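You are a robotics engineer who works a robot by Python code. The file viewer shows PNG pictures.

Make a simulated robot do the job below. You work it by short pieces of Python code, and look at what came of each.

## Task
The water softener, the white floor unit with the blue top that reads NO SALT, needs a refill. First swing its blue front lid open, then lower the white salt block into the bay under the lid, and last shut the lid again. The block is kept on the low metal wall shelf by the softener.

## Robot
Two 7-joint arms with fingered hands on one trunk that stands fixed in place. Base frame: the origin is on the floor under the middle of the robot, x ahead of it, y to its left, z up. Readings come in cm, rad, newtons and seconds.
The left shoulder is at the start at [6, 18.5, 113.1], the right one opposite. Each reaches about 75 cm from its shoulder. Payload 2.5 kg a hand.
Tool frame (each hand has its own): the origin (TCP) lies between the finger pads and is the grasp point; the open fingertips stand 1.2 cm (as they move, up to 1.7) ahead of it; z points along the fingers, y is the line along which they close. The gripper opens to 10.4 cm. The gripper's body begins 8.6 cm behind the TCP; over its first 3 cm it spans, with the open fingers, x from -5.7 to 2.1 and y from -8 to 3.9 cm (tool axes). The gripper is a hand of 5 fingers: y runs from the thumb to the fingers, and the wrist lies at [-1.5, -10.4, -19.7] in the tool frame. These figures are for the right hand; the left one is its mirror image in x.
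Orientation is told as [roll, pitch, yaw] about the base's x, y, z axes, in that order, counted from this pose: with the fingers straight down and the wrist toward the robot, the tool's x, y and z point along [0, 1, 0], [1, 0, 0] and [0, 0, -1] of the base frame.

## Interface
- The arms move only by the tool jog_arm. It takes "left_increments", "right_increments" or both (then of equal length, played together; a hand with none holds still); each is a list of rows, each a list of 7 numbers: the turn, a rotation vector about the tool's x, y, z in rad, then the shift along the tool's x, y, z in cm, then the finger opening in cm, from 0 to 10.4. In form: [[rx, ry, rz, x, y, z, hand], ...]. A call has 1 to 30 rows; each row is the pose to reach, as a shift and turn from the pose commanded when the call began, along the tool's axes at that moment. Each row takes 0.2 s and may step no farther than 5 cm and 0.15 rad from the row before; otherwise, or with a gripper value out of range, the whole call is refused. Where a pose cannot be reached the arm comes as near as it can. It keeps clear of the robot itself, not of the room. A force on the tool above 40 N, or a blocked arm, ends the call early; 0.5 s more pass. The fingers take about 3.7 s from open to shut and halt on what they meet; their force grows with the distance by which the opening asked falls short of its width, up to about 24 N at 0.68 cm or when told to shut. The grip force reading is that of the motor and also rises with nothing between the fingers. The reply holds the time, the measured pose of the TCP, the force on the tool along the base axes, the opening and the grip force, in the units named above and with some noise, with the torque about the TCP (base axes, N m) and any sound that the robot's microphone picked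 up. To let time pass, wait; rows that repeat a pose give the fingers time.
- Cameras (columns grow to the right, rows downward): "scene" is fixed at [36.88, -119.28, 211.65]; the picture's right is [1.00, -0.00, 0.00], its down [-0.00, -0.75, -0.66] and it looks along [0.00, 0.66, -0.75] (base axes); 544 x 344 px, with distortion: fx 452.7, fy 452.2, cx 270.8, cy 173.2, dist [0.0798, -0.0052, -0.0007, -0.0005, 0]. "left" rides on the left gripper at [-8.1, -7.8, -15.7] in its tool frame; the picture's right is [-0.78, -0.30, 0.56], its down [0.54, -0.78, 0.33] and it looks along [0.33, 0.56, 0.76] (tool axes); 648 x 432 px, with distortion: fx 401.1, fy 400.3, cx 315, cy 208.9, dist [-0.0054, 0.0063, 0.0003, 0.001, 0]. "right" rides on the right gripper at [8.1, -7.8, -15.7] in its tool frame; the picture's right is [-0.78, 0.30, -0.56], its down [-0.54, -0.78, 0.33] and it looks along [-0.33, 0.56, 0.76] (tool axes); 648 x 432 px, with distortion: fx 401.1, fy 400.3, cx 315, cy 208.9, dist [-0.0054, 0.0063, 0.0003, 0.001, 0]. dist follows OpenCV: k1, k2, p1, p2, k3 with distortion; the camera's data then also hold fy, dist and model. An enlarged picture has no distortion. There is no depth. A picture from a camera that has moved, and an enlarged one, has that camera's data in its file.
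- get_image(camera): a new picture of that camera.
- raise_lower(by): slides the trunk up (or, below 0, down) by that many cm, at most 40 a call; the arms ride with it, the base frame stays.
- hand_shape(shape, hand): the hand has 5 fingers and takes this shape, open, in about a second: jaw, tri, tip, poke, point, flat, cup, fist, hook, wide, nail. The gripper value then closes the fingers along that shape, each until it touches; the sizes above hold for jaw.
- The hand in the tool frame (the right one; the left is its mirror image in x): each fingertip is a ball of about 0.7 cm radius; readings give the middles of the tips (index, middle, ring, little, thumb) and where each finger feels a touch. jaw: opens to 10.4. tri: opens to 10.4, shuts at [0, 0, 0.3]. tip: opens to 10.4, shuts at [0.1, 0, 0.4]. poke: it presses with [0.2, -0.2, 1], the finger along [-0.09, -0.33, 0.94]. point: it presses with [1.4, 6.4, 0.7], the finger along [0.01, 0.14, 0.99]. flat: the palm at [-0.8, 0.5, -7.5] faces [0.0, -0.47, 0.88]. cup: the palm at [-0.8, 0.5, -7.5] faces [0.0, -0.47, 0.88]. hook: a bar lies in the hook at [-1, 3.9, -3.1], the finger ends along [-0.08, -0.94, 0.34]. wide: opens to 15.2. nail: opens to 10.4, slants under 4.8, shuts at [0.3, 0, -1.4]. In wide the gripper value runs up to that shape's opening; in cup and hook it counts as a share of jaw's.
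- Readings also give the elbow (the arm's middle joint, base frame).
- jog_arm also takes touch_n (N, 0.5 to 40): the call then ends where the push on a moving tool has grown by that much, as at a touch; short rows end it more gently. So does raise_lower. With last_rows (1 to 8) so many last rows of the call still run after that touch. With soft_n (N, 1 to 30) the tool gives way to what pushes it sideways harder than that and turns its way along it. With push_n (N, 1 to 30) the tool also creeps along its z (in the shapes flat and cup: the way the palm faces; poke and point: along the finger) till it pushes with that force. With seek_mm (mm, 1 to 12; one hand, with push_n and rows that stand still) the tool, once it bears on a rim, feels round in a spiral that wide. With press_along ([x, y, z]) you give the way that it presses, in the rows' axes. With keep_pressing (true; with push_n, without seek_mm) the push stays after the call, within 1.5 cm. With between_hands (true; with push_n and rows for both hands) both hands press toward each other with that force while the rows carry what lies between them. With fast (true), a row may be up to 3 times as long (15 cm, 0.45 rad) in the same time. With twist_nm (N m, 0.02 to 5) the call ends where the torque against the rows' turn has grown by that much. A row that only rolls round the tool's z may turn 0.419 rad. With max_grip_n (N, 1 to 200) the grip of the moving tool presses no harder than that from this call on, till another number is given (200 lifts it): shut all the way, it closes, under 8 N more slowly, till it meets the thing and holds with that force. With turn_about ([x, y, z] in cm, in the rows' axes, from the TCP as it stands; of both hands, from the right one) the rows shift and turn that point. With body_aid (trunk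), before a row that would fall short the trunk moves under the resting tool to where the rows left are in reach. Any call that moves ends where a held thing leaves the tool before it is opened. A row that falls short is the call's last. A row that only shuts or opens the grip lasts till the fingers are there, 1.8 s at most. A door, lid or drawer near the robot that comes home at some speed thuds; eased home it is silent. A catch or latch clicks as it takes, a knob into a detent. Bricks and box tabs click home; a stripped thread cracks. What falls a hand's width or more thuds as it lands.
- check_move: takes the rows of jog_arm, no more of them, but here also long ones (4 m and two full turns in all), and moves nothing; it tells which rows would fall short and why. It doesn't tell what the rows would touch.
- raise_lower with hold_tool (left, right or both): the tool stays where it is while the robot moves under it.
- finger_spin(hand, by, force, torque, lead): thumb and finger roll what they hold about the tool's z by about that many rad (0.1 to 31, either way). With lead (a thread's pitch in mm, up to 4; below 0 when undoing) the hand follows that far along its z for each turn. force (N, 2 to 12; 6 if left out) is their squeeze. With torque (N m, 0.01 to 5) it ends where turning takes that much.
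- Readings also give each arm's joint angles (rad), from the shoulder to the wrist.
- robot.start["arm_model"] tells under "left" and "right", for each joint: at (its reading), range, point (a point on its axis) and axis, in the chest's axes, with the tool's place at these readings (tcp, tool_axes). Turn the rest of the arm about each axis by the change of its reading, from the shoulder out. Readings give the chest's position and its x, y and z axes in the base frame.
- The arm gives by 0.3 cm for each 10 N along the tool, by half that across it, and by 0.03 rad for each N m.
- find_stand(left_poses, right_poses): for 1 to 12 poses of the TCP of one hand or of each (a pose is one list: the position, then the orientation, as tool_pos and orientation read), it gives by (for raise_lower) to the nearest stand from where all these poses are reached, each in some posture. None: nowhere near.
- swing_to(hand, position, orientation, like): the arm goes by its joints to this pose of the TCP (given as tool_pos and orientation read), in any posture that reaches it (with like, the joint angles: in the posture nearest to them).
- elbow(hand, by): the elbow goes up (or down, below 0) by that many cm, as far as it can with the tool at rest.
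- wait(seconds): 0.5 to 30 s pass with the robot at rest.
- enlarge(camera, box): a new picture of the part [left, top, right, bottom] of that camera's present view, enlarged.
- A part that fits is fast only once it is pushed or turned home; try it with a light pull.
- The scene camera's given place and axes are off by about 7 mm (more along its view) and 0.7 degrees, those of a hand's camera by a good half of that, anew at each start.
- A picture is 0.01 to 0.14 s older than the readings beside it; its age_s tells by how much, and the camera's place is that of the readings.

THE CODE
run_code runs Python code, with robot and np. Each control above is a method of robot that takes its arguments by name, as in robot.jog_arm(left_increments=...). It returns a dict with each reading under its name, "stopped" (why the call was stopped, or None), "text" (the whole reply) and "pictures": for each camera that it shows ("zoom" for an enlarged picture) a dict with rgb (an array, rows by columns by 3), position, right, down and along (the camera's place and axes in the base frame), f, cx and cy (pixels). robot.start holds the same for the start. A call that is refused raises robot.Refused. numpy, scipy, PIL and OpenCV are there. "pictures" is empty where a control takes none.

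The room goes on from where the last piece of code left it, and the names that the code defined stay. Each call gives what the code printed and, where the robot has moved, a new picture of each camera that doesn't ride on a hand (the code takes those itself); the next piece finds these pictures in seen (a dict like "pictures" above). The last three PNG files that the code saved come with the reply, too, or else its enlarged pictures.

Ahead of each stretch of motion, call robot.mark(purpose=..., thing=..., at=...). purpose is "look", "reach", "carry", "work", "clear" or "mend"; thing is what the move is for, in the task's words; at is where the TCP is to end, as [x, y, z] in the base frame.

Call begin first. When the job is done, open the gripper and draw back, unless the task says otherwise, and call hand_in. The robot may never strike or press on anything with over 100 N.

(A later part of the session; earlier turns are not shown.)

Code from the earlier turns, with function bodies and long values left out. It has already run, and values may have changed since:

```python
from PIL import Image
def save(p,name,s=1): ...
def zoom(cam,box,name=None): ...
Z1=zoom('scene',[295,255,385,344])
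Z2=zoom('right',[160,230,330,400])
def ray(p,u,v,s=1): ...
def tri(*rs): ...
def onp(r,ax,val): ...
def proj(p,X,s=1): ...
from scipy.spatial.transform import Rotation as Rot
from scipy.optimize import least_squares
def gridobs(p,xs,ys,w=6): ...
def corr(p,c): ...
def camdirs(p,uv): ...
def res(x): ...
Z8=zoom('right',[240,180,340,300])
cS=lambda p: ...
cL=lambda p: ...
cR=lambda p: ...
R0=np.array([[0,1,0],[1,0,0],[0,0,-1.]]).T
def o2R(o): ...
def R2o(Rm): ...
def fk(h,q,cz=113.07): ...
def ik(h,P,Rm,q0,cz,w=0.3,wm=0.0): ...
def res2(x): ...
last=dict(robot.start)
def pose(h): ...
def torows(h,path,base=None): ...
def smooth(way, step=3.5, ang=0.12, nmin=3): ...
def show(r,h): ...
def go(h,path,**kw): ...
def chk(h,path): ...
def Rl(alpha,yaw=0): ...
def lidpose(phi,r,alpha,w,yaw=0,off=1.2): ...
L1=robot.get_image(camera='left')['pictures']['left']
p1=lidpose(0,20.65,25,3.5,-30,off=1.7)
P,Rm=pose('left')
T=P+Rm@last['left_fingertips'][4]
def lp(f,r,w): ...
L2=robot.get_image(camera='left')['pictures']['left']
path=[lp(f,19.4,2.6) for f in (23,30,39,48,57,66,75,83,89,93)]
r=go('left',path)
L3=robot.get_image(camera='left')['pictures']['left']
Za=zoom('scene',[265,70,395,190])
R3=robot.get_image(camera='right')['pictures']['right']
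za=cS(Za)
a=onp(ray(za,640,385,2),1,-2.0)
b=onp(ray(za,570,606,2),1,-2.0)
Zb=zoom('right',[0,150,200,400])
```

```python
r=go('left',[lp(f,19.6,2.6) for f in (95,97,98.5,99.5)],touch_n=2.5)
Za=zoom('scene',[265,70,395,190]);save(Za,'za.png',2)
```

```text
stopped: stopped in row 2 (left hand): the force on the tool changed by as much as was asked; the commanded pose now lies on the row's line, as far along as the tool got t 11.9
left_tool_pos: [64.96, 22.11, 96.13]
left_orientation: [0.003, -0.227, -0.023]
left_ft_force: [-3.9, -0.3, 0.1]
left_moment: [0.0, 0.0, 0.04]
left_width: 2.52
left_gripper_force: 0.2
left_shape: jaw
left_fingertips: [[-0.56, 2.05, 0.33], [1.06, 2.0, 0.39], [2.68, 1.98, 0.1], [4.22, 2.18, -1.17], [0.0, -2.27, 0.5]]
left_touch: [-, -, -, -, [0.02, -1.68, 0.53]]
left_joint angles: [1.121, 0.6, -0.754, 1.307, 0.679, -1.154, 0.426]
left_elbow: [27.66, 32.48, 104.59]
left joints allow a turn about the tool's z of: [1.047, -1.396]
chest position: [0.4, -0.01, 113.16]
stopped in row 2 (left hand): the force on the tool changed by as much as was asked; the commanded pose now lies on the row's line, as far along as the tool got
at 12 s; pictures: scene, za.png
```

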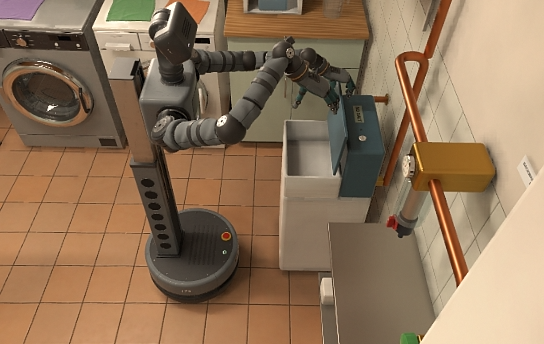

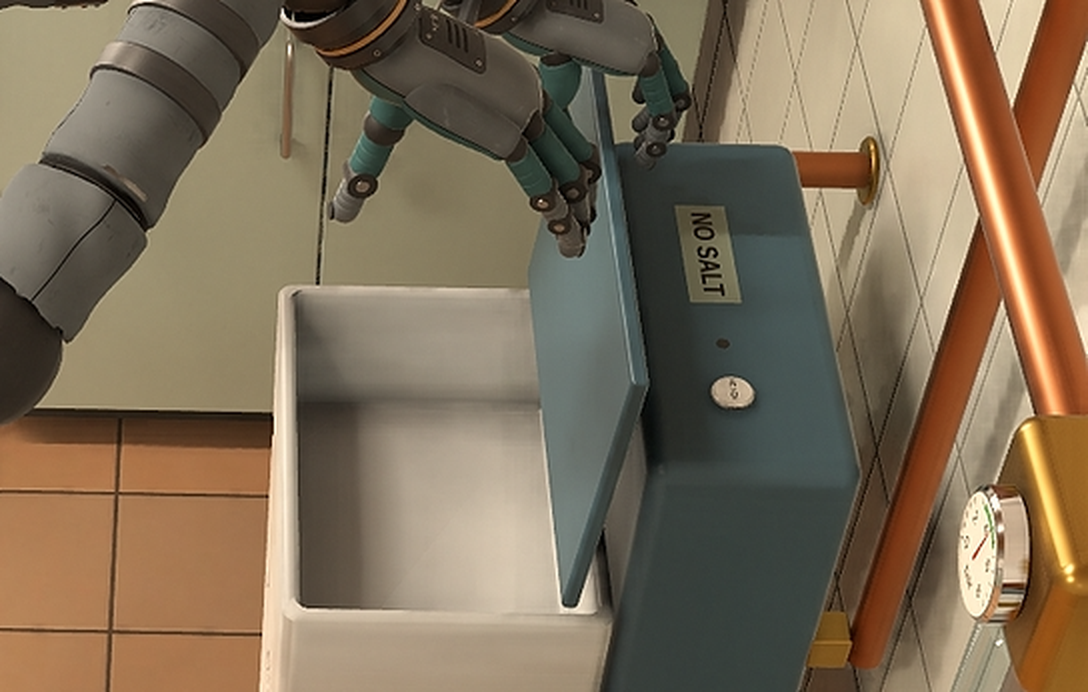

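```python
def Rg(theta,yaw=-90,pitch=0):
    # tilt theta about the closing axis; yaw -90 = block along x
    return Rot.from_euler('z',yaw,degrees=True).as_matrix()@Rot.from_euler('y',pitch,degrees=True).as_matrix()@Rot.from_euler('x',theta,degrees=True).as_matrix()@R0
print(Rg(28),R2o(Rg(28)))
Pr,Rr=pose('right')
for dz in (40,):
  for th in (25,30):
    o=np.array([0,0,dz])
    path=smooth([(Pr,Rr,10.4),(np.array([51,-35.8,54])+o,Rg(th),10.4)],step=3.5,ang=0.12)+[(np.array([58,-35.8,50])+o,Rg(th),10.4),(np.array([66.5,-35.8,47])+o,Rg(th),10.4)]
    print(dz,th,len(path));chk('right',path)
q=np.array(last['right_joint angles'])
for P,Rm,w in path:
    q,e=ik('right',P-o,Rm,q,73.1,wm=0.3);print(P-o,q,round(e,2),fk('right',q,73.1)[2][3])
print('carry')
for P,Rm,cz in [([56,-33,49],Rg(30),73),([46,-25,55],Rg(30,-75),73),([46,-18,62],Rg(30,-60),73),([46,-18,87],Rg(30,-60),98),([50,0,87],Rg(30,-30),98),([53,13,85],Rg(30,0),98),([54,13,68],Rg(30,0),98)]:
    q,e=ik('right',np.array(P),Rm,q,cz,wm=0.3);print(P,q,round(e,2),fk('right',q,cz)[2][3],fk('right',q,cz)[2][5])
```

```text
[[ 0.88  0.    0.47]
 [ 0.   -1.    0.  ]
 [ 0.47  0.   -0.88]] [ 0.49  0.   -1.57]
40 25 18
every row is in reach
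right fingertips at the last pose, as now bent (base frame): [[67.1, -41.6, 87.0], [65.6, -41.7, 86.2], [63.9, -41.7, 85.8], [61.7, -41.5, 86.9], [66.5, -29.9, 86.9]]
40 30 18
every row is in reach
right fingertips at the last pose, as now bent (base frame): [[67.1, -41.6, 87.1], [65.7, -41.7, 86.1], [64.0, -41.7, 85.6], [61.8, -41.5, 86.5], [66.5, -29.9, 86.9]]
[ 50.4  -10.87  77.89] [ 2.19  0.54 -1.57  1.43 -1.6   1.57 -2.21] 0.0 [ 25.54 -30.73  87.3 ]
[ 50.43 -12.08  76.72] [ 2.21  0.59 -1.62  1.51 -1.62  1.54 -2.11] 0.0 [ 24.92 -31.97  87.03]
[ 50.48 -13.91  74.97] [ 2.2   0.66 -1.67  1.62 -1.68  1.52 -1.97] 0.0 [ 24.2 -33.6  86.3]
[ 50.52 -15.73  73.23] [ 2.19  0.72 -1.7   1.71 -1.74  1.51 -1.83] 0.0 [ 23.58 -35.01  85.43]
[ 50.56 -17.56  71.48] [ 2.17  0.78 -1.73  1.78 -1.81  1.52 -1.69] 0.0 [ 23.03 -36.24  84.48]
[ 50.61 -19.38  69.73] [ 2.14  0.83 -1.76  1.84 -1.88  1.52 -1.56] 0.0 [ 22.54 -37.3   83.46]
[ 50.65 -21.21  67.98] [ 2.11  0.88 -1.78  1.9  -1.95  1.54 -1.44] 0.0 [ 22.11 -38.21  82.42]
[ 50.7  -23.03  66.23] [ 2.08  0.92 -1.8   1.93 -2.01  1.55 -1.31] 0.0 [ 21.71 -38.99  81.37]
[ 50.74 -24.85  64.49] [ 2.04  0.96 -1.82  1.96 -2.08  1.56 -1.2 ] 0.0 [ 21.36 -39.64  80.32]
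[ 50.78 -26.68  62.74] [ 1.99  0.99 -1.84  1.97 -2.14  1.58 -1.08] 0.0 [ 21.06 -40.18  79.31]
[ 50.83 -28.5   60.99] [ 1.94  1.02 -1.85  1.97 -2.19  1.59 -0.97] 0.0 [ 20.81 -40.61  78.33]
[ 50.87 -30.33  59.24] [ 1.89  1.04 -1.87  1.96 -2.24  1.59 -0.86] 0.0 [ 20.61 -40.94  77.39]
[ 50.91 -32.15  57.5 ] [ 1.84  1.06 -1.87  1.94 -2.28  1.59 -0.75] 0.0 [ 20.48 -41.18  76.5 ]
[ 50.96 -33.98  55.75] [ 1.78  1.07 -1.88  1.9  -2.31  1.59 -0.65] 0.0 [ 20.41 -41.33  75.65]
[ 50.99 -35.19  54.58] [ 1.75  1.07 -1.88  1.87 -2.33  1.58 -0.58] 0.0 [ 20.41 -41.39  75.09]
[ 51.  -35.8  54. ] [ 1.73  1.07 -1.87  1.86 -2.33  1.58 -0.55] 0.0 [ 20.42 -41.41  74.79]
[ 58.  -35.8  50. ] [ 1.6   0.84 -1.88  1.45 -2.34  1.39 -0.6 ] 0.0 [ 25.35 -37.47  73.14]
[ 66.5 -35.8  47. ] [ 1.46  0.46 -1.83  0.69 -2.24  1.12 -0.86] 0.02 [ 30.82 -28.77  69.84]
carry
[56, -33, 49] [ 1.59  0.84 -1.88  1.58 -2.36  1.47 -0.49] 0.01 [ 25.39 -37.42  72.76] [ 44.84 -22.57  65.33]
[46, -25, 55] [ 1.77  1.02 -1.88  2.23 -2.32  1.7  -0.44] 0.01 [ 21.59 -40.53  75.62] [ 32.52 -17.81  71.33]
[46, -18, 62] [ 1.97  0.91 -1.79  2.26 -2.11  1.67 -0.61] 0.0 [ 22.8  -38.69  79.69] [ 31.12 -14.55  78.33]
[46, -18, 87] [ 2.    0.9  -1.82  2.26 -2.1   1.65 -0.6 ] 0.01 [ 22.68 -38.62 105.19] [ 31.12 -14.55 103.33]
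[50, 0, 87] [ 1.91  0.48 -1.75  1.94 -2.11  1.33 -0.87] 0.0 [ 29.53 -29.21 105.98] [ 35.38  -4.45 103.33]
[53, 13, 85] [ 1.74  0.19 -1.69  1.44 -1.98  0.91 -1.5 ] 0.01 [ 32.47 -21.64 102.48] [ 42.55   1.84 101.32]
[54, 13, 68] [ 1.35  0.12 -1.78  1.25 -2.39  0.69 -1.39] 0.01 [ 32.27 -19.85  91.83] [43.57  1.84 84.33]
at 12 s; pictures: scene
```

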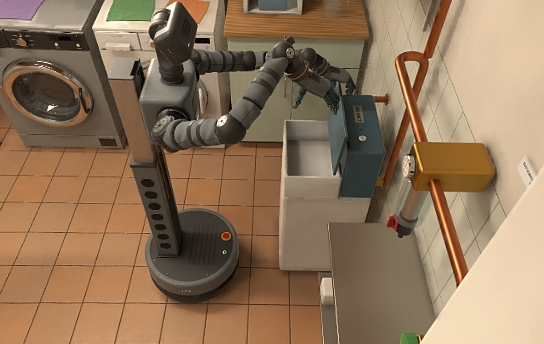

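```python
Pl,Rml=pose('left')
path=smooth([(Pl,Rml,2.6),([63.9,22.3,100.3],Rml,2.6),([60,27,102.5],Rml,3.5),([49,43,103],Rml,4.5)],step=3.5)
chk('left',path)
robot.mark(purpose='clear',thing='blue front lid',at=[49,43,103])
r=go('left',path)
L4=robot.get_image(camera='left')['pictures']['left'];save(L4,'l.png',1)
if not r['stopped']:
    robot.mark(purpose='reach',thing='white salt block',at=[66.3,-35.8,47])
    r=robot.raise_lower(by=-40);last.update(r);print(r['text'])
R4=robot.get_image(camera='right')['pictures']['right'];save(R4,'r.png',2)
```

```text
every row is in reach
left fingertips at the last pose, as now bent (base frame): [[51.0, 42.3, 103.3], [51.0, 44.0, 103.3], [51.0, 45.6, 103.7], [50.9, 47.1, 104.9], [46.8, 43.0, 102.3]]
stopped: None t 15.2
left_tool_pos: [48.96, 43.0, 103.22]
left_orientation: [0.001, -0.228, -0.023]
left_ft_force: [0.0, 0.0, 0.5]
left_moment: [0.0, -0.02, 0.0]
left_width: 4.4
left_gripper_force: 0.2
left_shape: jaw
left_fingertips: [[-0.63, 2.92, 0.38], [1.15, 3.03, 0.47], [2.67, 2.96, -0.05], [4.23, 3.22, -1.23], [-0.05, -2.94, 0.28]]
left_joint angles: [0.693, 1.456, -0.347, 1.635, 1.417, -1.051, 0.094]
left_elbow: [9.78, 45.26, 111.74]
left joints allow a turn about the tool's z of: [1.396, -2.793]
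chest position: [0.41, 0.18, 113.31]
time_s: 20.6
left_tool_pos: [48.89, 42.9, 63.24]
left_orientation: [0.003, -0.228, -0.023]
left_ft_force: [-0.5, -0.3, 0.4]
left_moment: [0.06, -0.02, 0.02]
left_width: 4.4
left_gripper_force: 0.1
left_shape: jaw
left_fingertips: [[-0.63, 2.92, 0.38], [1.15, 3.03, 0.47], [2.67, 2.96, -0.05], [4.23, 3.22, -1.23], [-0.05, -2.94, 0.28]]
left_joint angles: [0.719, 1.449, -0.367, 1.63, 1.415, -1.058, 0.093]
left_elbow: [10.11, 45.06, 71.38]
right_tool_pos: [50.39, -10.15, 78.6]
right_orientation: [-0.003, 0.002, -0.003]
right_ft_force: [0.5, -0.1, 0.0]
right_moment: [0.01, 0.0, -0.01]
right_width: 10.38
right_gripper_force: 0.0
right_shape: jaw
right_fingertips: [[0.62, 5.8, 0.28], [-1.01, 5.82, 0.42], [-2.78, 5.95, -0.09], [-4.31, 5.71, -1.9], [0.0, -5.94, 0.27]]
right_joint angles: [2.178, 0.525, -1.51, 1.414, -1.613, 1.606, -2.253]
right_elbow: [25.92, -30.38, 86.88]
trunk travel left (down, up): [-28.7, 56.3]
chest position: [0.31, 0.26, 73.11]
chest axes: [[1.0, 0.0, -0.0034], [0.0, 1.0, -0.0015], [0.0034, 0.0015, 1.0]]
at 21 s; pictures: scene, l.png, r.png
```

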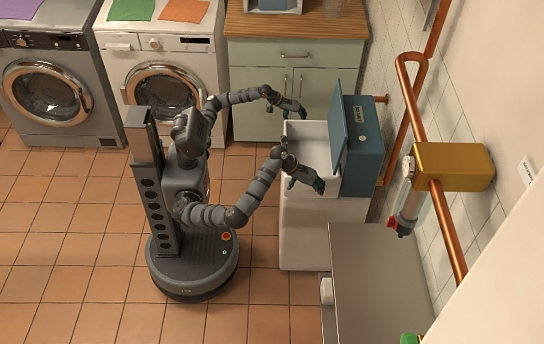

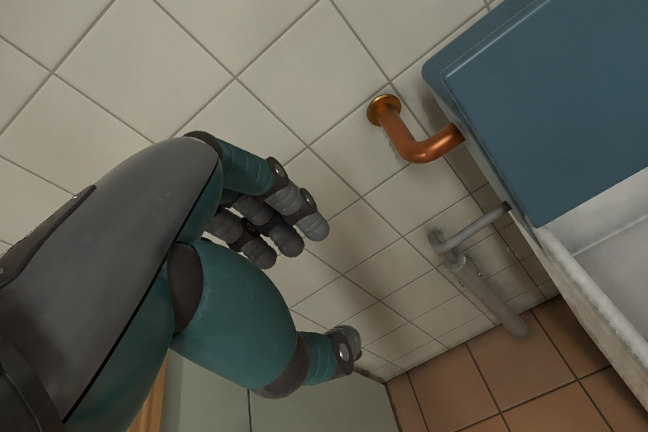

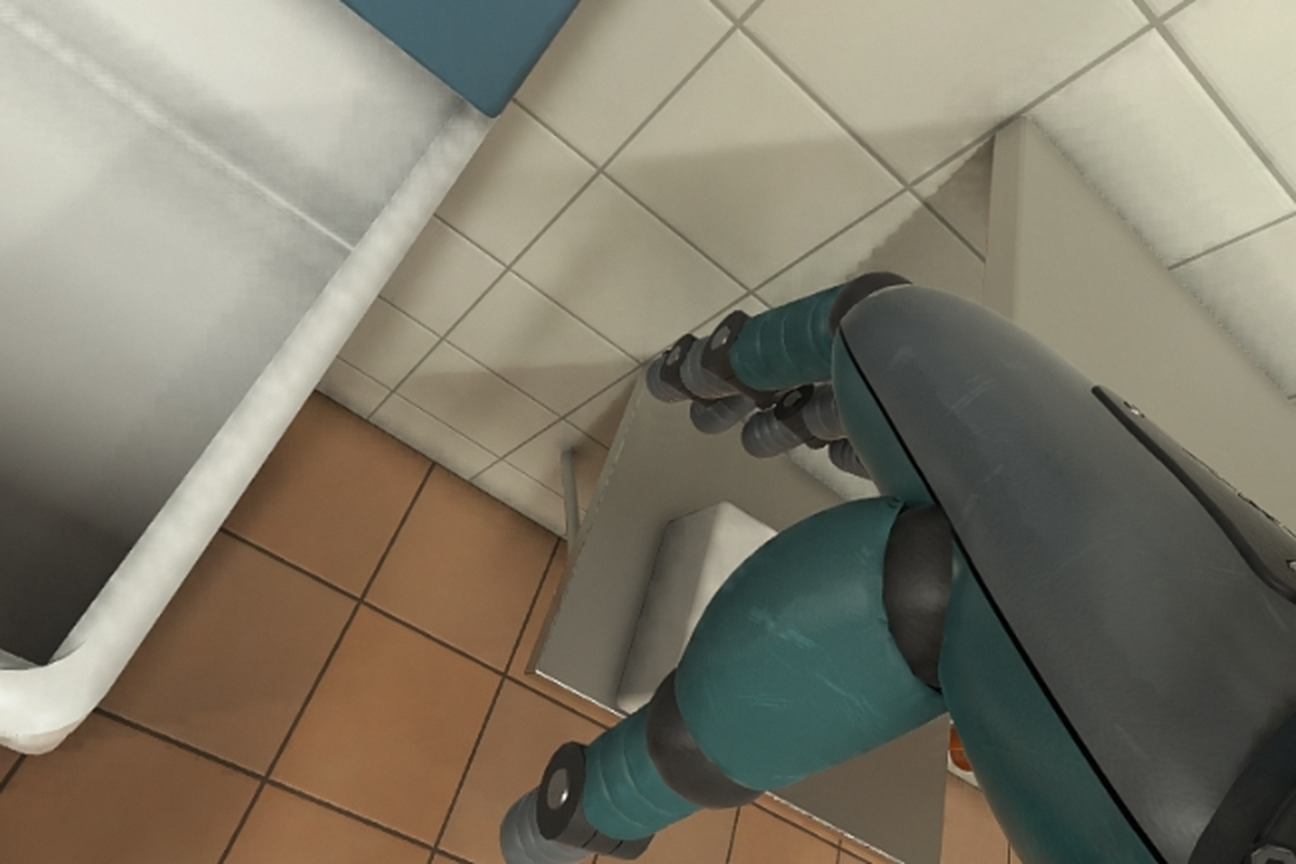

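```python
HP=np.array([[x_,y_,z_] for x_ in (-5.8,-2,2.4) for y_,z_ in ((7.4,1.1),(7.4,-3.5),(4.5,-8),(0,-11),(-3,-17))]+[[0,-6.8,1],[9.5,-7.8,-17.5],[10,-7.8,-15.7],[8.1,-5.8,-15.7],[-1.5,-8,-24]])
def boxd(X,lo,hi): return np.linalg.norm(np.maximum(0,np.maximum(np.array(lo)-X,X-np.array(hi))),axis=1).min()
def segd(X,a,b):
    a=np.array(a);b=np.array(b);t=np.clip((X-a)@(b-a)/((b-a)@(b-a)),0,1);return np.linalg.norm(X-a-t[:,None]*(b-a),axis=1).min()
def clear(path):
    out=[]
    for P,Rm,w in path:
        X=HP@Rm.T+P
        out.append([boxd(X,[58,-100,76],[88,-25.3,77.5]),segd(X,[87.8,-29.5,55.2],[60.8,-29.5,76])-.6,boxd(X,[42.8,-2,0],[82,31.7,75.2])])
    return np.array(out).min(0)
path=smooth([(*pose('right'),10.4),([50.5,-22,65],Rg(13,-45),10.4),([54,-35.7,52.5],Rg(26),10.4)],step=3.5,ang=0.12)
c=clear(path);print(c);chk('right',path)
if c.min()>2.5:
    r=go('right',path)
    R5=robot.get_image(camera='right')['pictures']['right'];save(R5,'r.png',2)
    Za=zoom('scene',[255,220,375,330]);save(Za,'za.png',2)
```

```text
[3.42 6.45 6.77]
every row is in reach
right fingertips at the last pose, as now bent (base frame): [[54.6, -41.6, 52.4], [53.1, -41.7, 51.5], [51.4, -41.7, 51.1], [49.2, -41.5, 52.2], [54.0, -29.9, 52.2]]
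stopped: None t 24.8
right_tool_pos: [53.94, -35.78, 52.26]
right_orientation: [0.453, 0.002, -1.57]
right_ft_force: [-0.4, 0.2, 0.1]
right_moment: [0.0, -0.02, 0.01]
right_width: 10.38
right_gripper_force: 0.1
right_shape: jaw
right_fingertips: [[0.62, 5.8, 0.28], [-1.01, 5.82, 0.42], [-2.78, 5.95, -0.09], [-4.31, 5.71, -1.9], [0.0, -5.94, 0.27]]
right_joint angles: [1.686, 0.963, -1.861, 1.651, -2.281, 1.525, -0.644]
right_elbow: [22.84, -39.62, 74.48]
right joints allow a turn about the tool's z of: [4.189, -1.745]
chest position: [0.26, 0.01, 73.06]
at 25 s; pictures: scene, r.png, za.png
```

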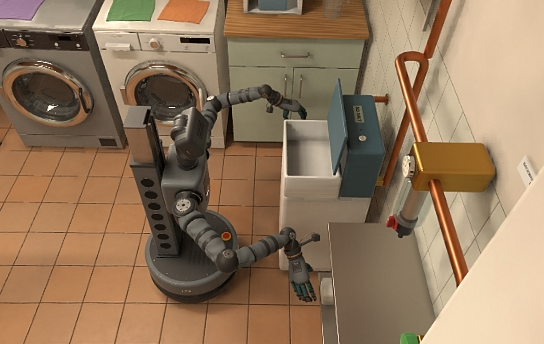

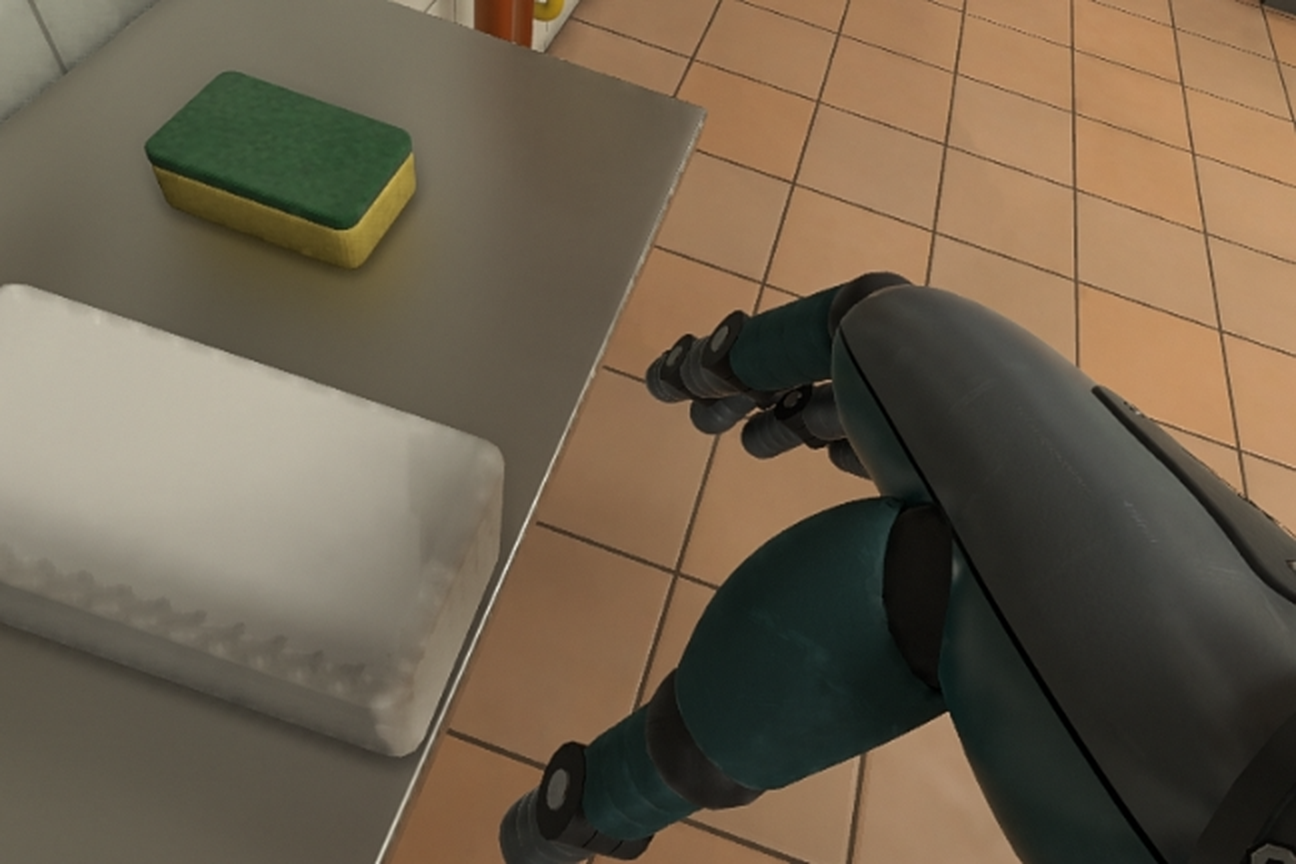

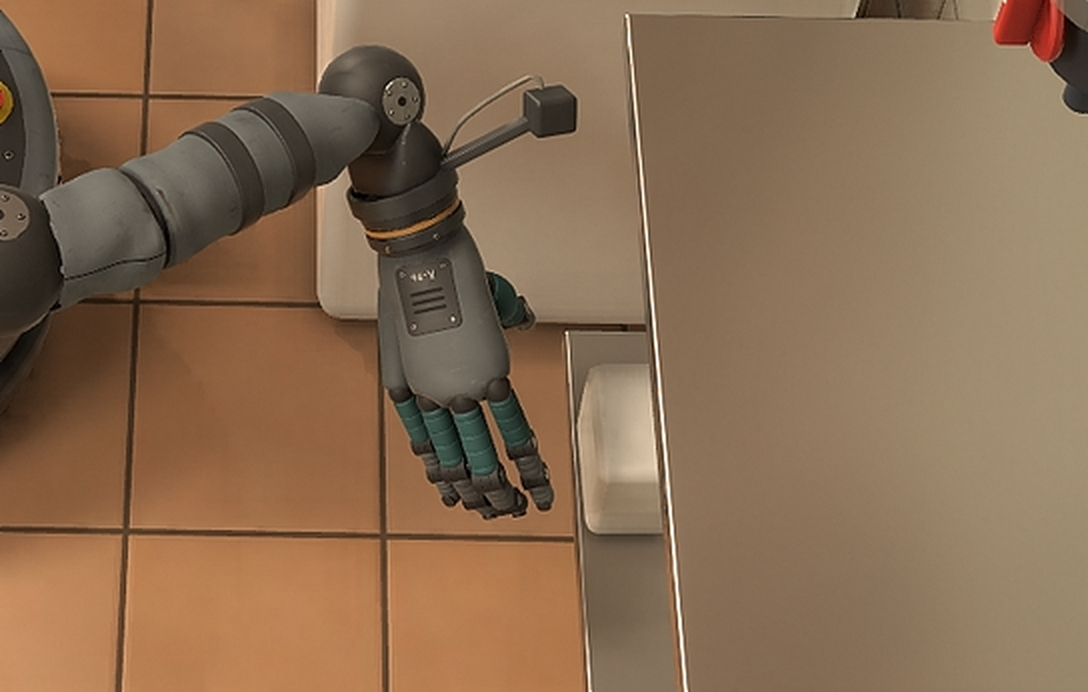

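```python
r5=cR(R5);r4=cR(R4);z1=cS(Z1);z2=cR(Z2)
sil=[ray(r5,u,v,2) for u,v in [(100,308),(250,359),(400,410),(480,438),(504,470),(500,550),(460,655),(428,732),(395,756),(300,724),(150,672),(20,628),(8,285)]]
sil+=[ray(r4,u,v,2) for u,v in [(668,523),(695,511),(724,502),(760,521),(645,610),(618,700)]]
sil+=[ray(z2,u,v,2) for u,v in [(600,356),(635,342),(669,330),(720,355),(540,500),(485,635),(468,680),(540,720),(610,748),(675,747),(715,662)]]
sil+=[ray(z1,u,v,2) for u,v in [(450,178),(407,183),(392,250),(398,345),(406,383),(460,388)]]
def bres(b):
    cx,cy,z0,z1_,l,w,yaw,rad=b;Q=Rot.from_euler('z',yaw).as_matrix();c=np.array([cx,cy,(z0+z1_)/2]);h=np.array([l,w,z1_-z0])/2-rad;out=[]
    for o,d in sil:
        t0=(c-o)@d;t=t0+np.arange(-14,14,.02);X=np.abs((o+t[:,None]*d-c)@Q)-h
        sd=np.linalg.norm(np.maximum(X,0),axis=1)+np.minimum(X.max(1),0);out.append((sd.min()-rad)/(0.1+t0*0.001))
    return np.r_[out,(z0-41.5)/.3]
s=least_squares(bres,[66.2,-35.8,41.4,49.4,16,8,0,.6],diff_step=1e-4,x_scale=[1,1,1,1,1,1,.1,.3]);print(s.x,np.degrees(s.x[6]),s.fun)
print('shelf edge',onp(ray(r5,380,860,2),0,58.1),onp(ray(r5,702,112,2),0,58.1),'sponge',onp(ray(r5,355,268,2),2,41.5),r5['position'])
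za=cS(Za);P,Rm=pose('right')
for n_,uv,yy in [('little MCP',(398,393),2.8),('ring MCP',(428,402),3.3),('index MCP',(498,388),3.3),('little PIP',(420,442),5),('cam',(551,108),-8.4)]:
    X=onp(ray(za,*uv,2),1,P[1]-yy);print(n_,Rm.T@(X-P))
```

```text
[ 66.2  -35.52  41.91  50.06  16.27   8.17   0.03   1.19] 1.5896418157012457 [ 0.23  0.1  -0.03 -0.24  0.01  0.24  0.4   0.47  0.88  0.07  0.02  0.16  0.3   0.25  0.1  -0.45  0.   -1.54 -0.55  0.64  0.26  0.19 -0.6  -0.15 -0.53  0.22
 -0.58 -0.51 -0.03 -0.33  0.13  0.04 -0.9  -0.66  0.01  0.07  1.37]
shelf edge [ 58.1  -29.06  39.76] [ 58.1  -68.51  42.02] sponge [ 69.77 -50.    41.5 ] [ 54.48 -28.27  70.2 ]
little MCP [-4.57  2.78 -8.92]
ring MCP [-3.04  3.28 -8.09]
index MCP [ 1.3   3.28 -8.04]
little PIP [-4.13  4.99 -6.79]
cam [  8.67  -8.44 -17.12]
at 25 s; pictures: none, as the robot has not moved
```

```python
z8=cR(Z8);o,d1=ray(z8,540,385,2);_,d2=ray(z8,549,680,2);n=np.cross(d1,d2)
Image.fromarray(L1['rgb'][60:200,540:648]).resize((756,980),Image.LANCZOS).save('c.png')
for uv in [(1284,240),(1274,300)]:
    o2,d=ray(cL(L1),*uv,2);print(o2+d*((o-o2)@n)/(d@n))
for X in ([60.8,-29.5,76],[67,-29.5,71.2],[74.3,-29.5,65.6]): print(X,proj(cL(L1),X,2),(proj(cL(L1),X)-[540,60])*7)
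print('lower brace',onp(ray(r4,568,452,2),1,-29.5),onp(ray(r4,573,535,2),1,-29.5))
G_=np.array([66.4,-35.55,47.2]);RG=Rg(28,-88.5)
path=smooth([(*pose('right'),10.4),(G_,RG,10.4)],step=2)
for P,Rm,w in path:
    X=(P+Rm@[8.7,-8.5,-17])[None];print(P,X,round(segd(X,[87.8,-29.5,55.2],[60.8,-29.5,76]),1),round(boxd(X,[58,-100,76],[88,-25.3,77.5]),1))
chk('right',path)
```

```text
[ 65.1  -28.84  73.72]
[ 68.77 -29.15  70.41]
[60.8, -29.5, 76] [1326.6  173.8] [861.34 186.54]
[67, -29.5, 71.2] [1291.77  278.14] [739.44 551.75]
[74.3, -29.5, 65.6] [1258.06  377.84] [621.47 900.7 ]
lower brace [ 88.35 -29.5   18.84] [ 74.63 -29.5   29.24]
[ 54.53 -35.77  52.02] [[ 54.87 -27.31  71.13]] 8.0 5.8
[ 55.72 -35.75  51.54] [[ 55.97 -27.28  70.65]] 7.5 5.7
[ 57.5  -35.71  50.81] [[ 57.62 -27.24  69.92]] 7.1 6.1
[ 59.28 -35.68  50.09] [[ 59.27 -27.2   69.2 ]] 6.7 6.8
[ 61.06 -35.65  49.37] [[ 60.92 -27.17  68.47]] 6.3 7.5
[ 62.84 -35.62  48.65] [[ 62.57 -27.13  67.75]] 5.9 8.3
[ 64.62 -35.58  47.92] [[ 64.23 -27.1   67.02]] 5.6 9.0
[ 65.81 -35.56  47.44] [[ 65.33 -27.07  66.54]] 5.3 9.5
[ 66.4  -35.55  47.2 ] [[ 65.88 -27.06  66.29]] 5.2 9.7
every row is in reach
right fingertips at the last pose, as now bent (base frame): [[67.2, -41.3, 47.4], [65.8, -41.5, 46.5], [64.1, -41.5, 46.0], [61.9, -41.4, 47.0], [66.3, -29.7, 47.2]]
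at 25 s; pictures: scene, c.png
```

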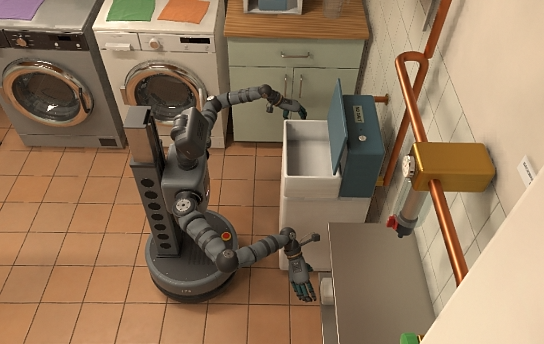

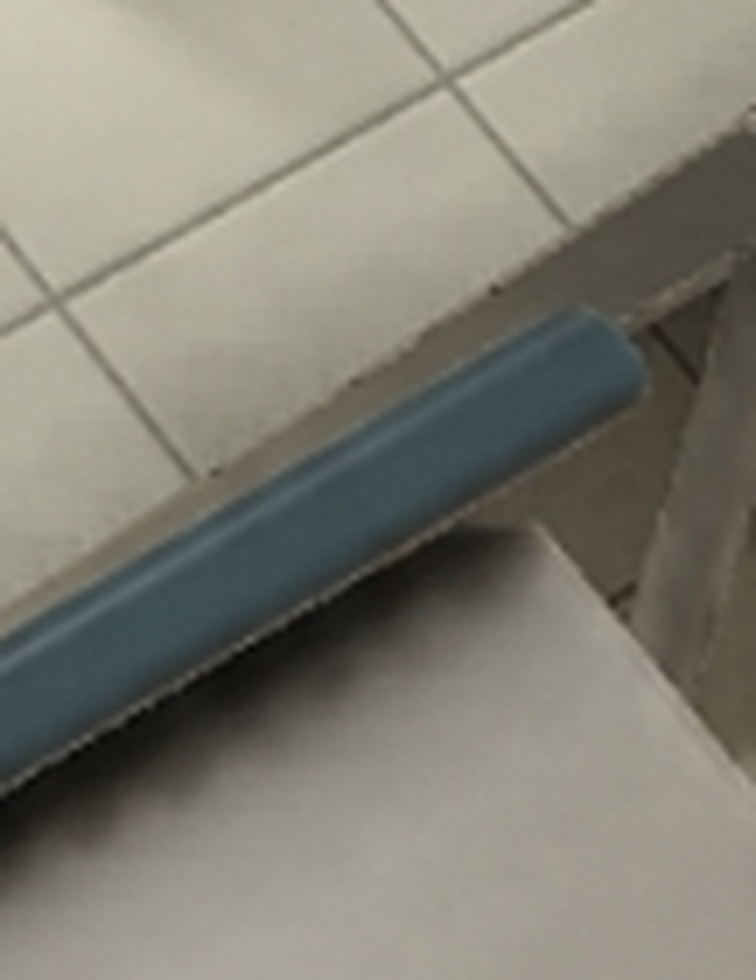

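```python
r=go('right',path)
R6=robot.get_image(camera='right')['pictures']['right'];save(R6,'r.png',2)
```

```text
stopped: None t 27.1
right_tool_pos: [66.27, -35.84, 47.77]
right_orientation: [0.476, -0.007, -1.542]
right_ft_force: [-5.0, -4.2, 5.6]
right_moment: [-0.1, 0.26, 0.28]
right_width: 9.89
right_gripper_force: 0.0
right_shape: jaw
right_fingertips: [[0.62, 5.8, 0.28], [-1.01, 5.82, 0.42], [-2.78, 5.95, -0.09], [-4.24, 5.93, -2.06], [-0.04, -6.06, 0.15]]
right_touch: [-, -, -, [-4.67, 3.46, -4.89], [0.15, -4.54, -2.52]]
right_joint angles: [1.484, 0.48, -1.813, 0.716, -2.222, 1.154, -0.932]
right_elbow: [31.03, -29.32, 70.29]
right joints allow a turn about the tool's z of: [0.175, -2.094]
chest position: [0.21, 0.05, 73.06]
at 27 s; pictures: scene, r.png
```

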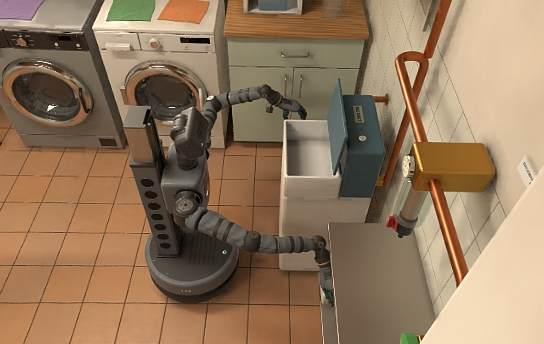

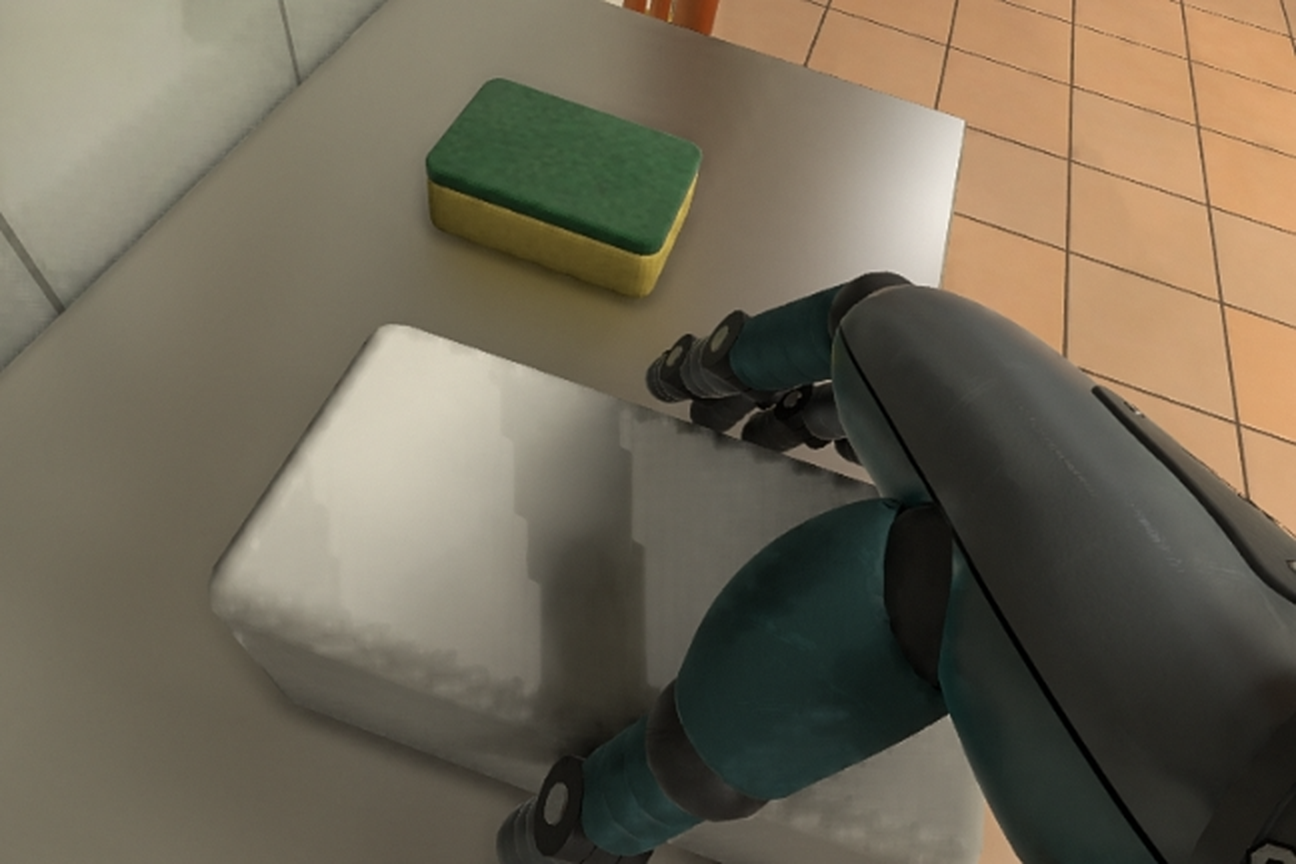

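```python
r6=cR(R6);sil0=list(sil);b0=s.x.copy()
sil=[ray(r6,u,v,2) for u,v in [(390,324),(500,359),(650,409),(850,476),(350,372),(280,476),(222,563),(211,600),(255,668),(300,707),(400,745),(500,782)]]
s2=least_squares(lambda b:bres(np.r_[b[:2],b0[2:6],b[2],b0[7]]),[66.2,-35.5,0.03],diff_step=1e-4);print(s2.x,np.degrees(s2.x[2]),s2.fun)
cmd={'right':(G_,RG)}
def go(h,path,**kw):
    r=robot.jog_arm(**{h+'_increments':torows(h,path,cmd.get(h))},**kw); last.update(r); show(r,h)
    cmd[h]=None if r['stopped'] else (np.array(path[-1][0],float),path[-1][1]); return r
G2=np.array([min(66.8,s2.x[0]+0.2),-35.45,47.8])
if abs(s2.x[0]-66.3)<0.7:
    r=go('right',[(G2,RG,9.4),(G2,RG,0),(G2,RG,0)])
    R7=robot.get_image(camera='right')['pictures']['right'];save(R7,'r.png',2)
```

```text
[ 65.97 -35.51   0.04] 2.162597010928101 [ 1.31  0.19  0.2   0.15 -0.77 -0.42 -0.22  0.43  0.86 -0.18  0.12  0.29  1.37]
stopped: None t 28.2
right_tool_pos: [66.17, -35.4, 48.1]
right_orientation: [0.479, -0.003, -1.537]
right_ft_force: [0.3, -2.4, 2.1]
right_mean force: [-1.11, -2.33, 1.43]
right_moment: [-0.17, 0.19, 0.3]
right_width: 9.12
right_gripper_force: 5.6
right_shape: jaw
right_fingertips: [[0.61, 5.28, 0.39], [-1.1, 5.6, 0.37], [-2.67, 5.23, -0.02], [-4.24, 5.93, -2.06], [-0.1, -5.0, 0.26]]
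right_touch: [-, -, -, [-4.83, 3.74, -4.68], [0.04, -4.25, -2.22]]
right_joint angles: [1.496, 0.492, -1.815, 0.752, -2.227, 1.166, -0.92]
right_elbow: [30.55, -29.73, 70.87]
right joints allow a turn about the tool's z of: [0.175, -2.269]
chest position: [0.28, 0.07, 73.07]
at 28 s; pictures: scene, r.png
```

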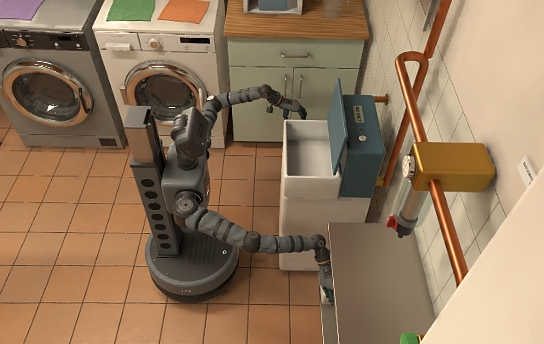

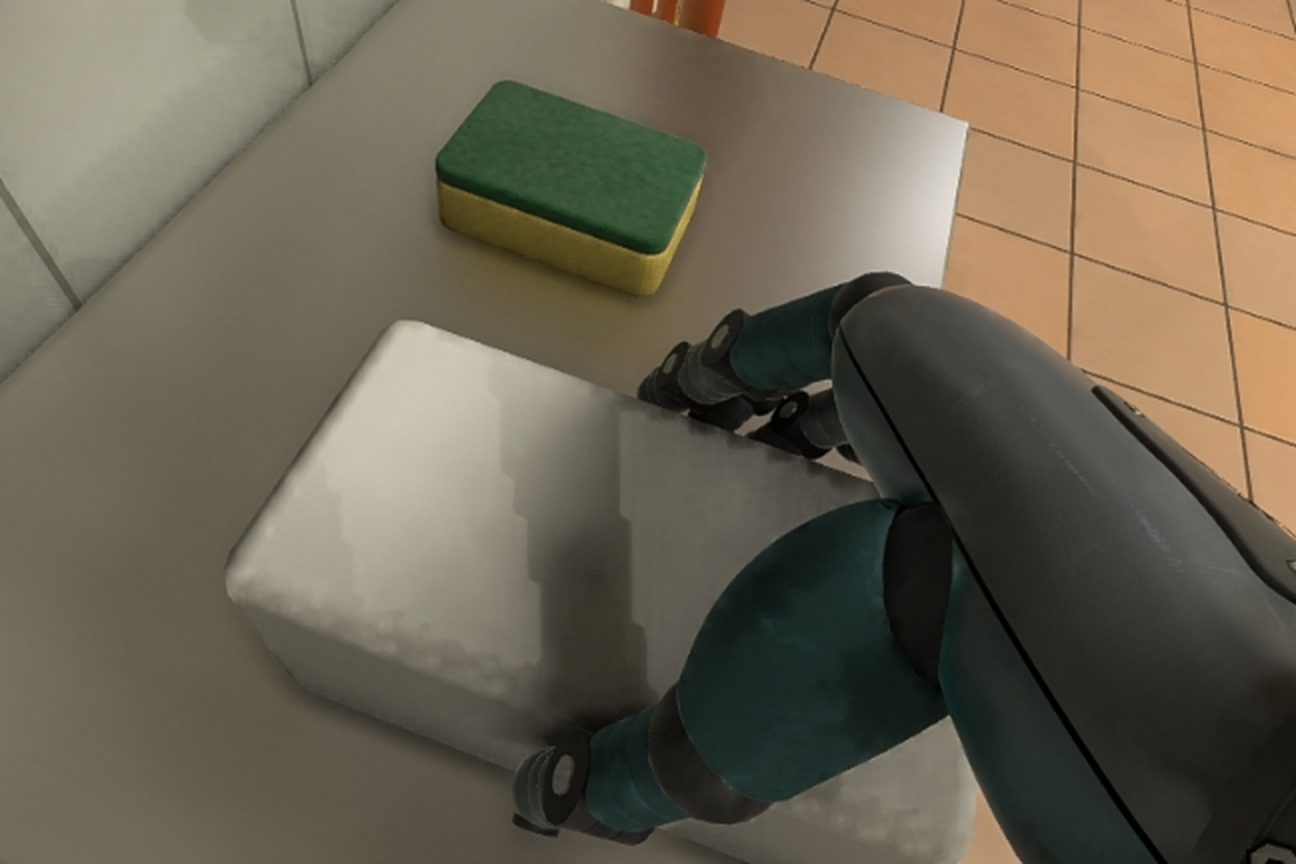

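```python
r=robot.wait(seconds=1.0);last.update(r);show(r,'right')
R7=robot.get_image(camera='right')['pictures']['right'];save(R7,'r.png',2)
```

```text
stopped: None t 29.2
right_tool_pos: [66.15, -35.38, 48.1]
right_orientation: [0.479, -0.001, -1.537]
right_ft_force: [0.0, -2.3, 1.9]
right_mean force: [-0.37, -2.03, 1.75]
right_moment: [-0.14, 0.19, 0.31]
right_width: 9.08
right_gripper_force: 6.0
right_shape: jaw
right_fingertips: [[0.61, 5.28, 0.39], [-1.1, 5.6, 0.37], [-2.67, 5.23, -0.02], [-4.24, 5.93, -2.06], [-0.02, -4.83, 0.32]]
right_touch: [-, -, -, [-4.82, 3.7, -4.72], [0.05, -4.21, -2.15]]
right_joint angles: [1.496, 0.492, -1.815, 0.752, -2.225, 1.166, -0.92]
right_elbow: [30.55, -29.42, 70.68]
chest position: [0.28, 0.07, 73.07]
at 29 s; pictures: scene, r.png
```

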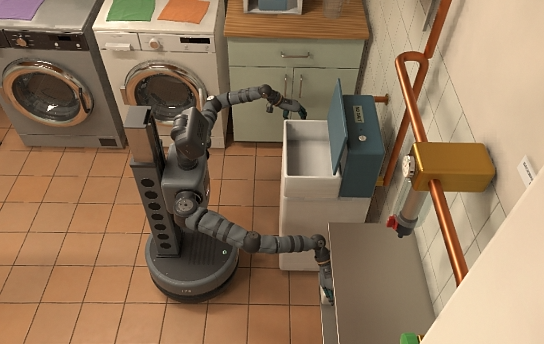

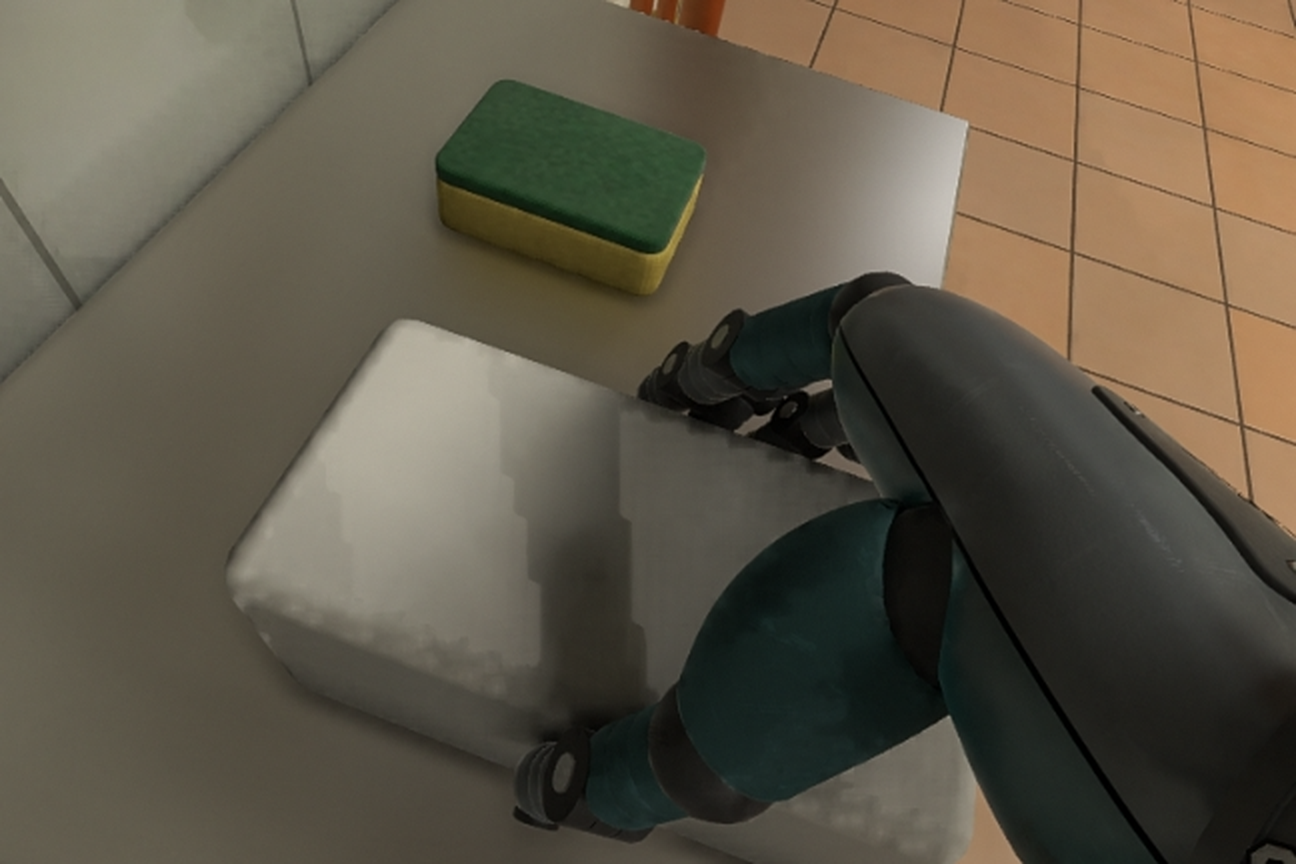

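```python
cmd['right']=(G2+[0.03,0.08,0.24],RG)
print(Rg(23,-88,-3))
for th,xx in ((22,66.2),(23,66.2),(24,66.2),(22,65.9)):
    G3=np.array([xx,-35.3,48.4]);RG3=Rg(th,-88,-3)
    X=(G3+RG3@[8.7,-8.5,-17])[None]
    print(th,xx,round(segd(X,[87.8,-29.3,55.2],[61.5,-29.3,76]),1),'little root',G3+RG3@[-4.8,3.6,-4.7],G3+RG3@[-4.8,4.0,-4.2],'tips',[(G3+RG3@t)[2].round(2) for t in ([.6,4.7,.4],[-1.1,4.7,.4],[-2.7,4.7,0],[0,-4.7,.3])])
    print(robot.check_move(right_increments=torows('right',[(G3,RG3,10.4)],cmd['right']))['text'].split('\n')[0], ik('right',G3,RG3,np.array(last['right_joint angles']),73.07))
```

```text
[[ 0.92  0.03  0.39]
 [ 0.05 -1.   -0.03]
 [ 0.39  0.05 -0.92]]
22 66.2 4.9 little root [ 60.11 -38.98  51.14] [ 60.32 -39.39  50.7 ] tips [np.float64(48.5), np.float64(47.86), np.float64(47.64), np.float64(47.88)]
every row is in reach (array([ 1.48,  0.34, -1.8 ,  0.48, -2.18,  1.19, -1.11]), np.float64(0.010754254658204338))
23 66.2 5.0 little root [ 60.07 -38.98  51.04] [ 60.28 -39.4   50.6 ] tips [np.float64(48.51), np.float64(47.85), np.float64(47.59), np.float64(47.88)]
every row is in reach (array([ 1.48,  0.37, -1.81,  0.54, -2.19,  1.19, -1.07]), np.float64(0.007174250698116945))
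24 66.2 5.1 little root [ 60.03 -38.99  50.93] [ 60.25 -39.41  50.49] tips [np.float64(48.52), np.float64(47.83), np.float64(47.55), np.float64(47.88)]
every row is in reach (array([ 1.48,  0.39, -1.82,  0.59, -2.2 ,  1.19, -1.03]), np.float64(0.004821035708340808))
22 65.9 5.0 little root [ 59.81 -38.98  51.14] [ 60.02 -39.39  50.7 ] tips [np.float64(48.5), np.float64(47.86), np.float64(47.64), np.float64(47.88)]
every row is in reach (array([ 1.48,  0.37, -1.81,  0.54, -2.18,  1.21, -1.08]), np.float64(0.007144191309020634))
at 29 s; pictures: scene
```

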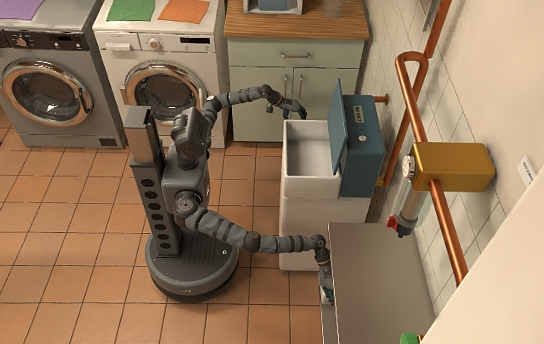

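```python
G3=np.array([66.2,-35.3,48.3]);RG3=Rg(22,-88,-3)
robot.mark(purpose='mend',thing='white salt block',at=[66.2,-35.3,48.3])
path=smooth([(*cmd['right'],10.0),(G3,RG3,10.0)],nmin=3)
r=go('right',path+[(G3,RG3,0),(G3,RG3,0)])
R7=robot.get_image(camera='right')['pictures']['right'];save(R7,'r.png',2)
```

```text
stopped: None t 32.1
right_tool_pos: [66.25, -35.33, 48.26]
right_orientation: [0.38, -0.056, -1.532]
right_ft_force: [-1.7, -0.9, 1.2]
right_mean force: [-2.07, -1.75, 1.04]
right_moment: [-0.17, 0.06, 0.05]
right_width: 8.03
right_gripper_force: 24.6
right_shape: jaw
right_fingertips: [[0.56, 4.37, 0.37], [-1.12, 4.31, 0.45], [-2.83, 4.21, -0.02], [-4.24, 5.18, -1.76], [0.0, -4.64, 0.44]]
right_touch: [[0.66, 3.87, 0.4], [-1.08, 3.86, 0.41], [-2.8, 3.78, -0.01], [-4.47, 3.77, -3.44], [0.13, -3.97, -2.07]]
right_joint angles: [1.489, 0.372, -1.815, 0.545, -2.18, 1.204, -1.086]
right_elbow: [31.78, -26.2, 70.41]
right joints allow a turn about the tool's z of: [0.0, -2.094]
chest position: [0.27, 0.07, 73.07]
at 32 s; pictures: scene, r.png
```

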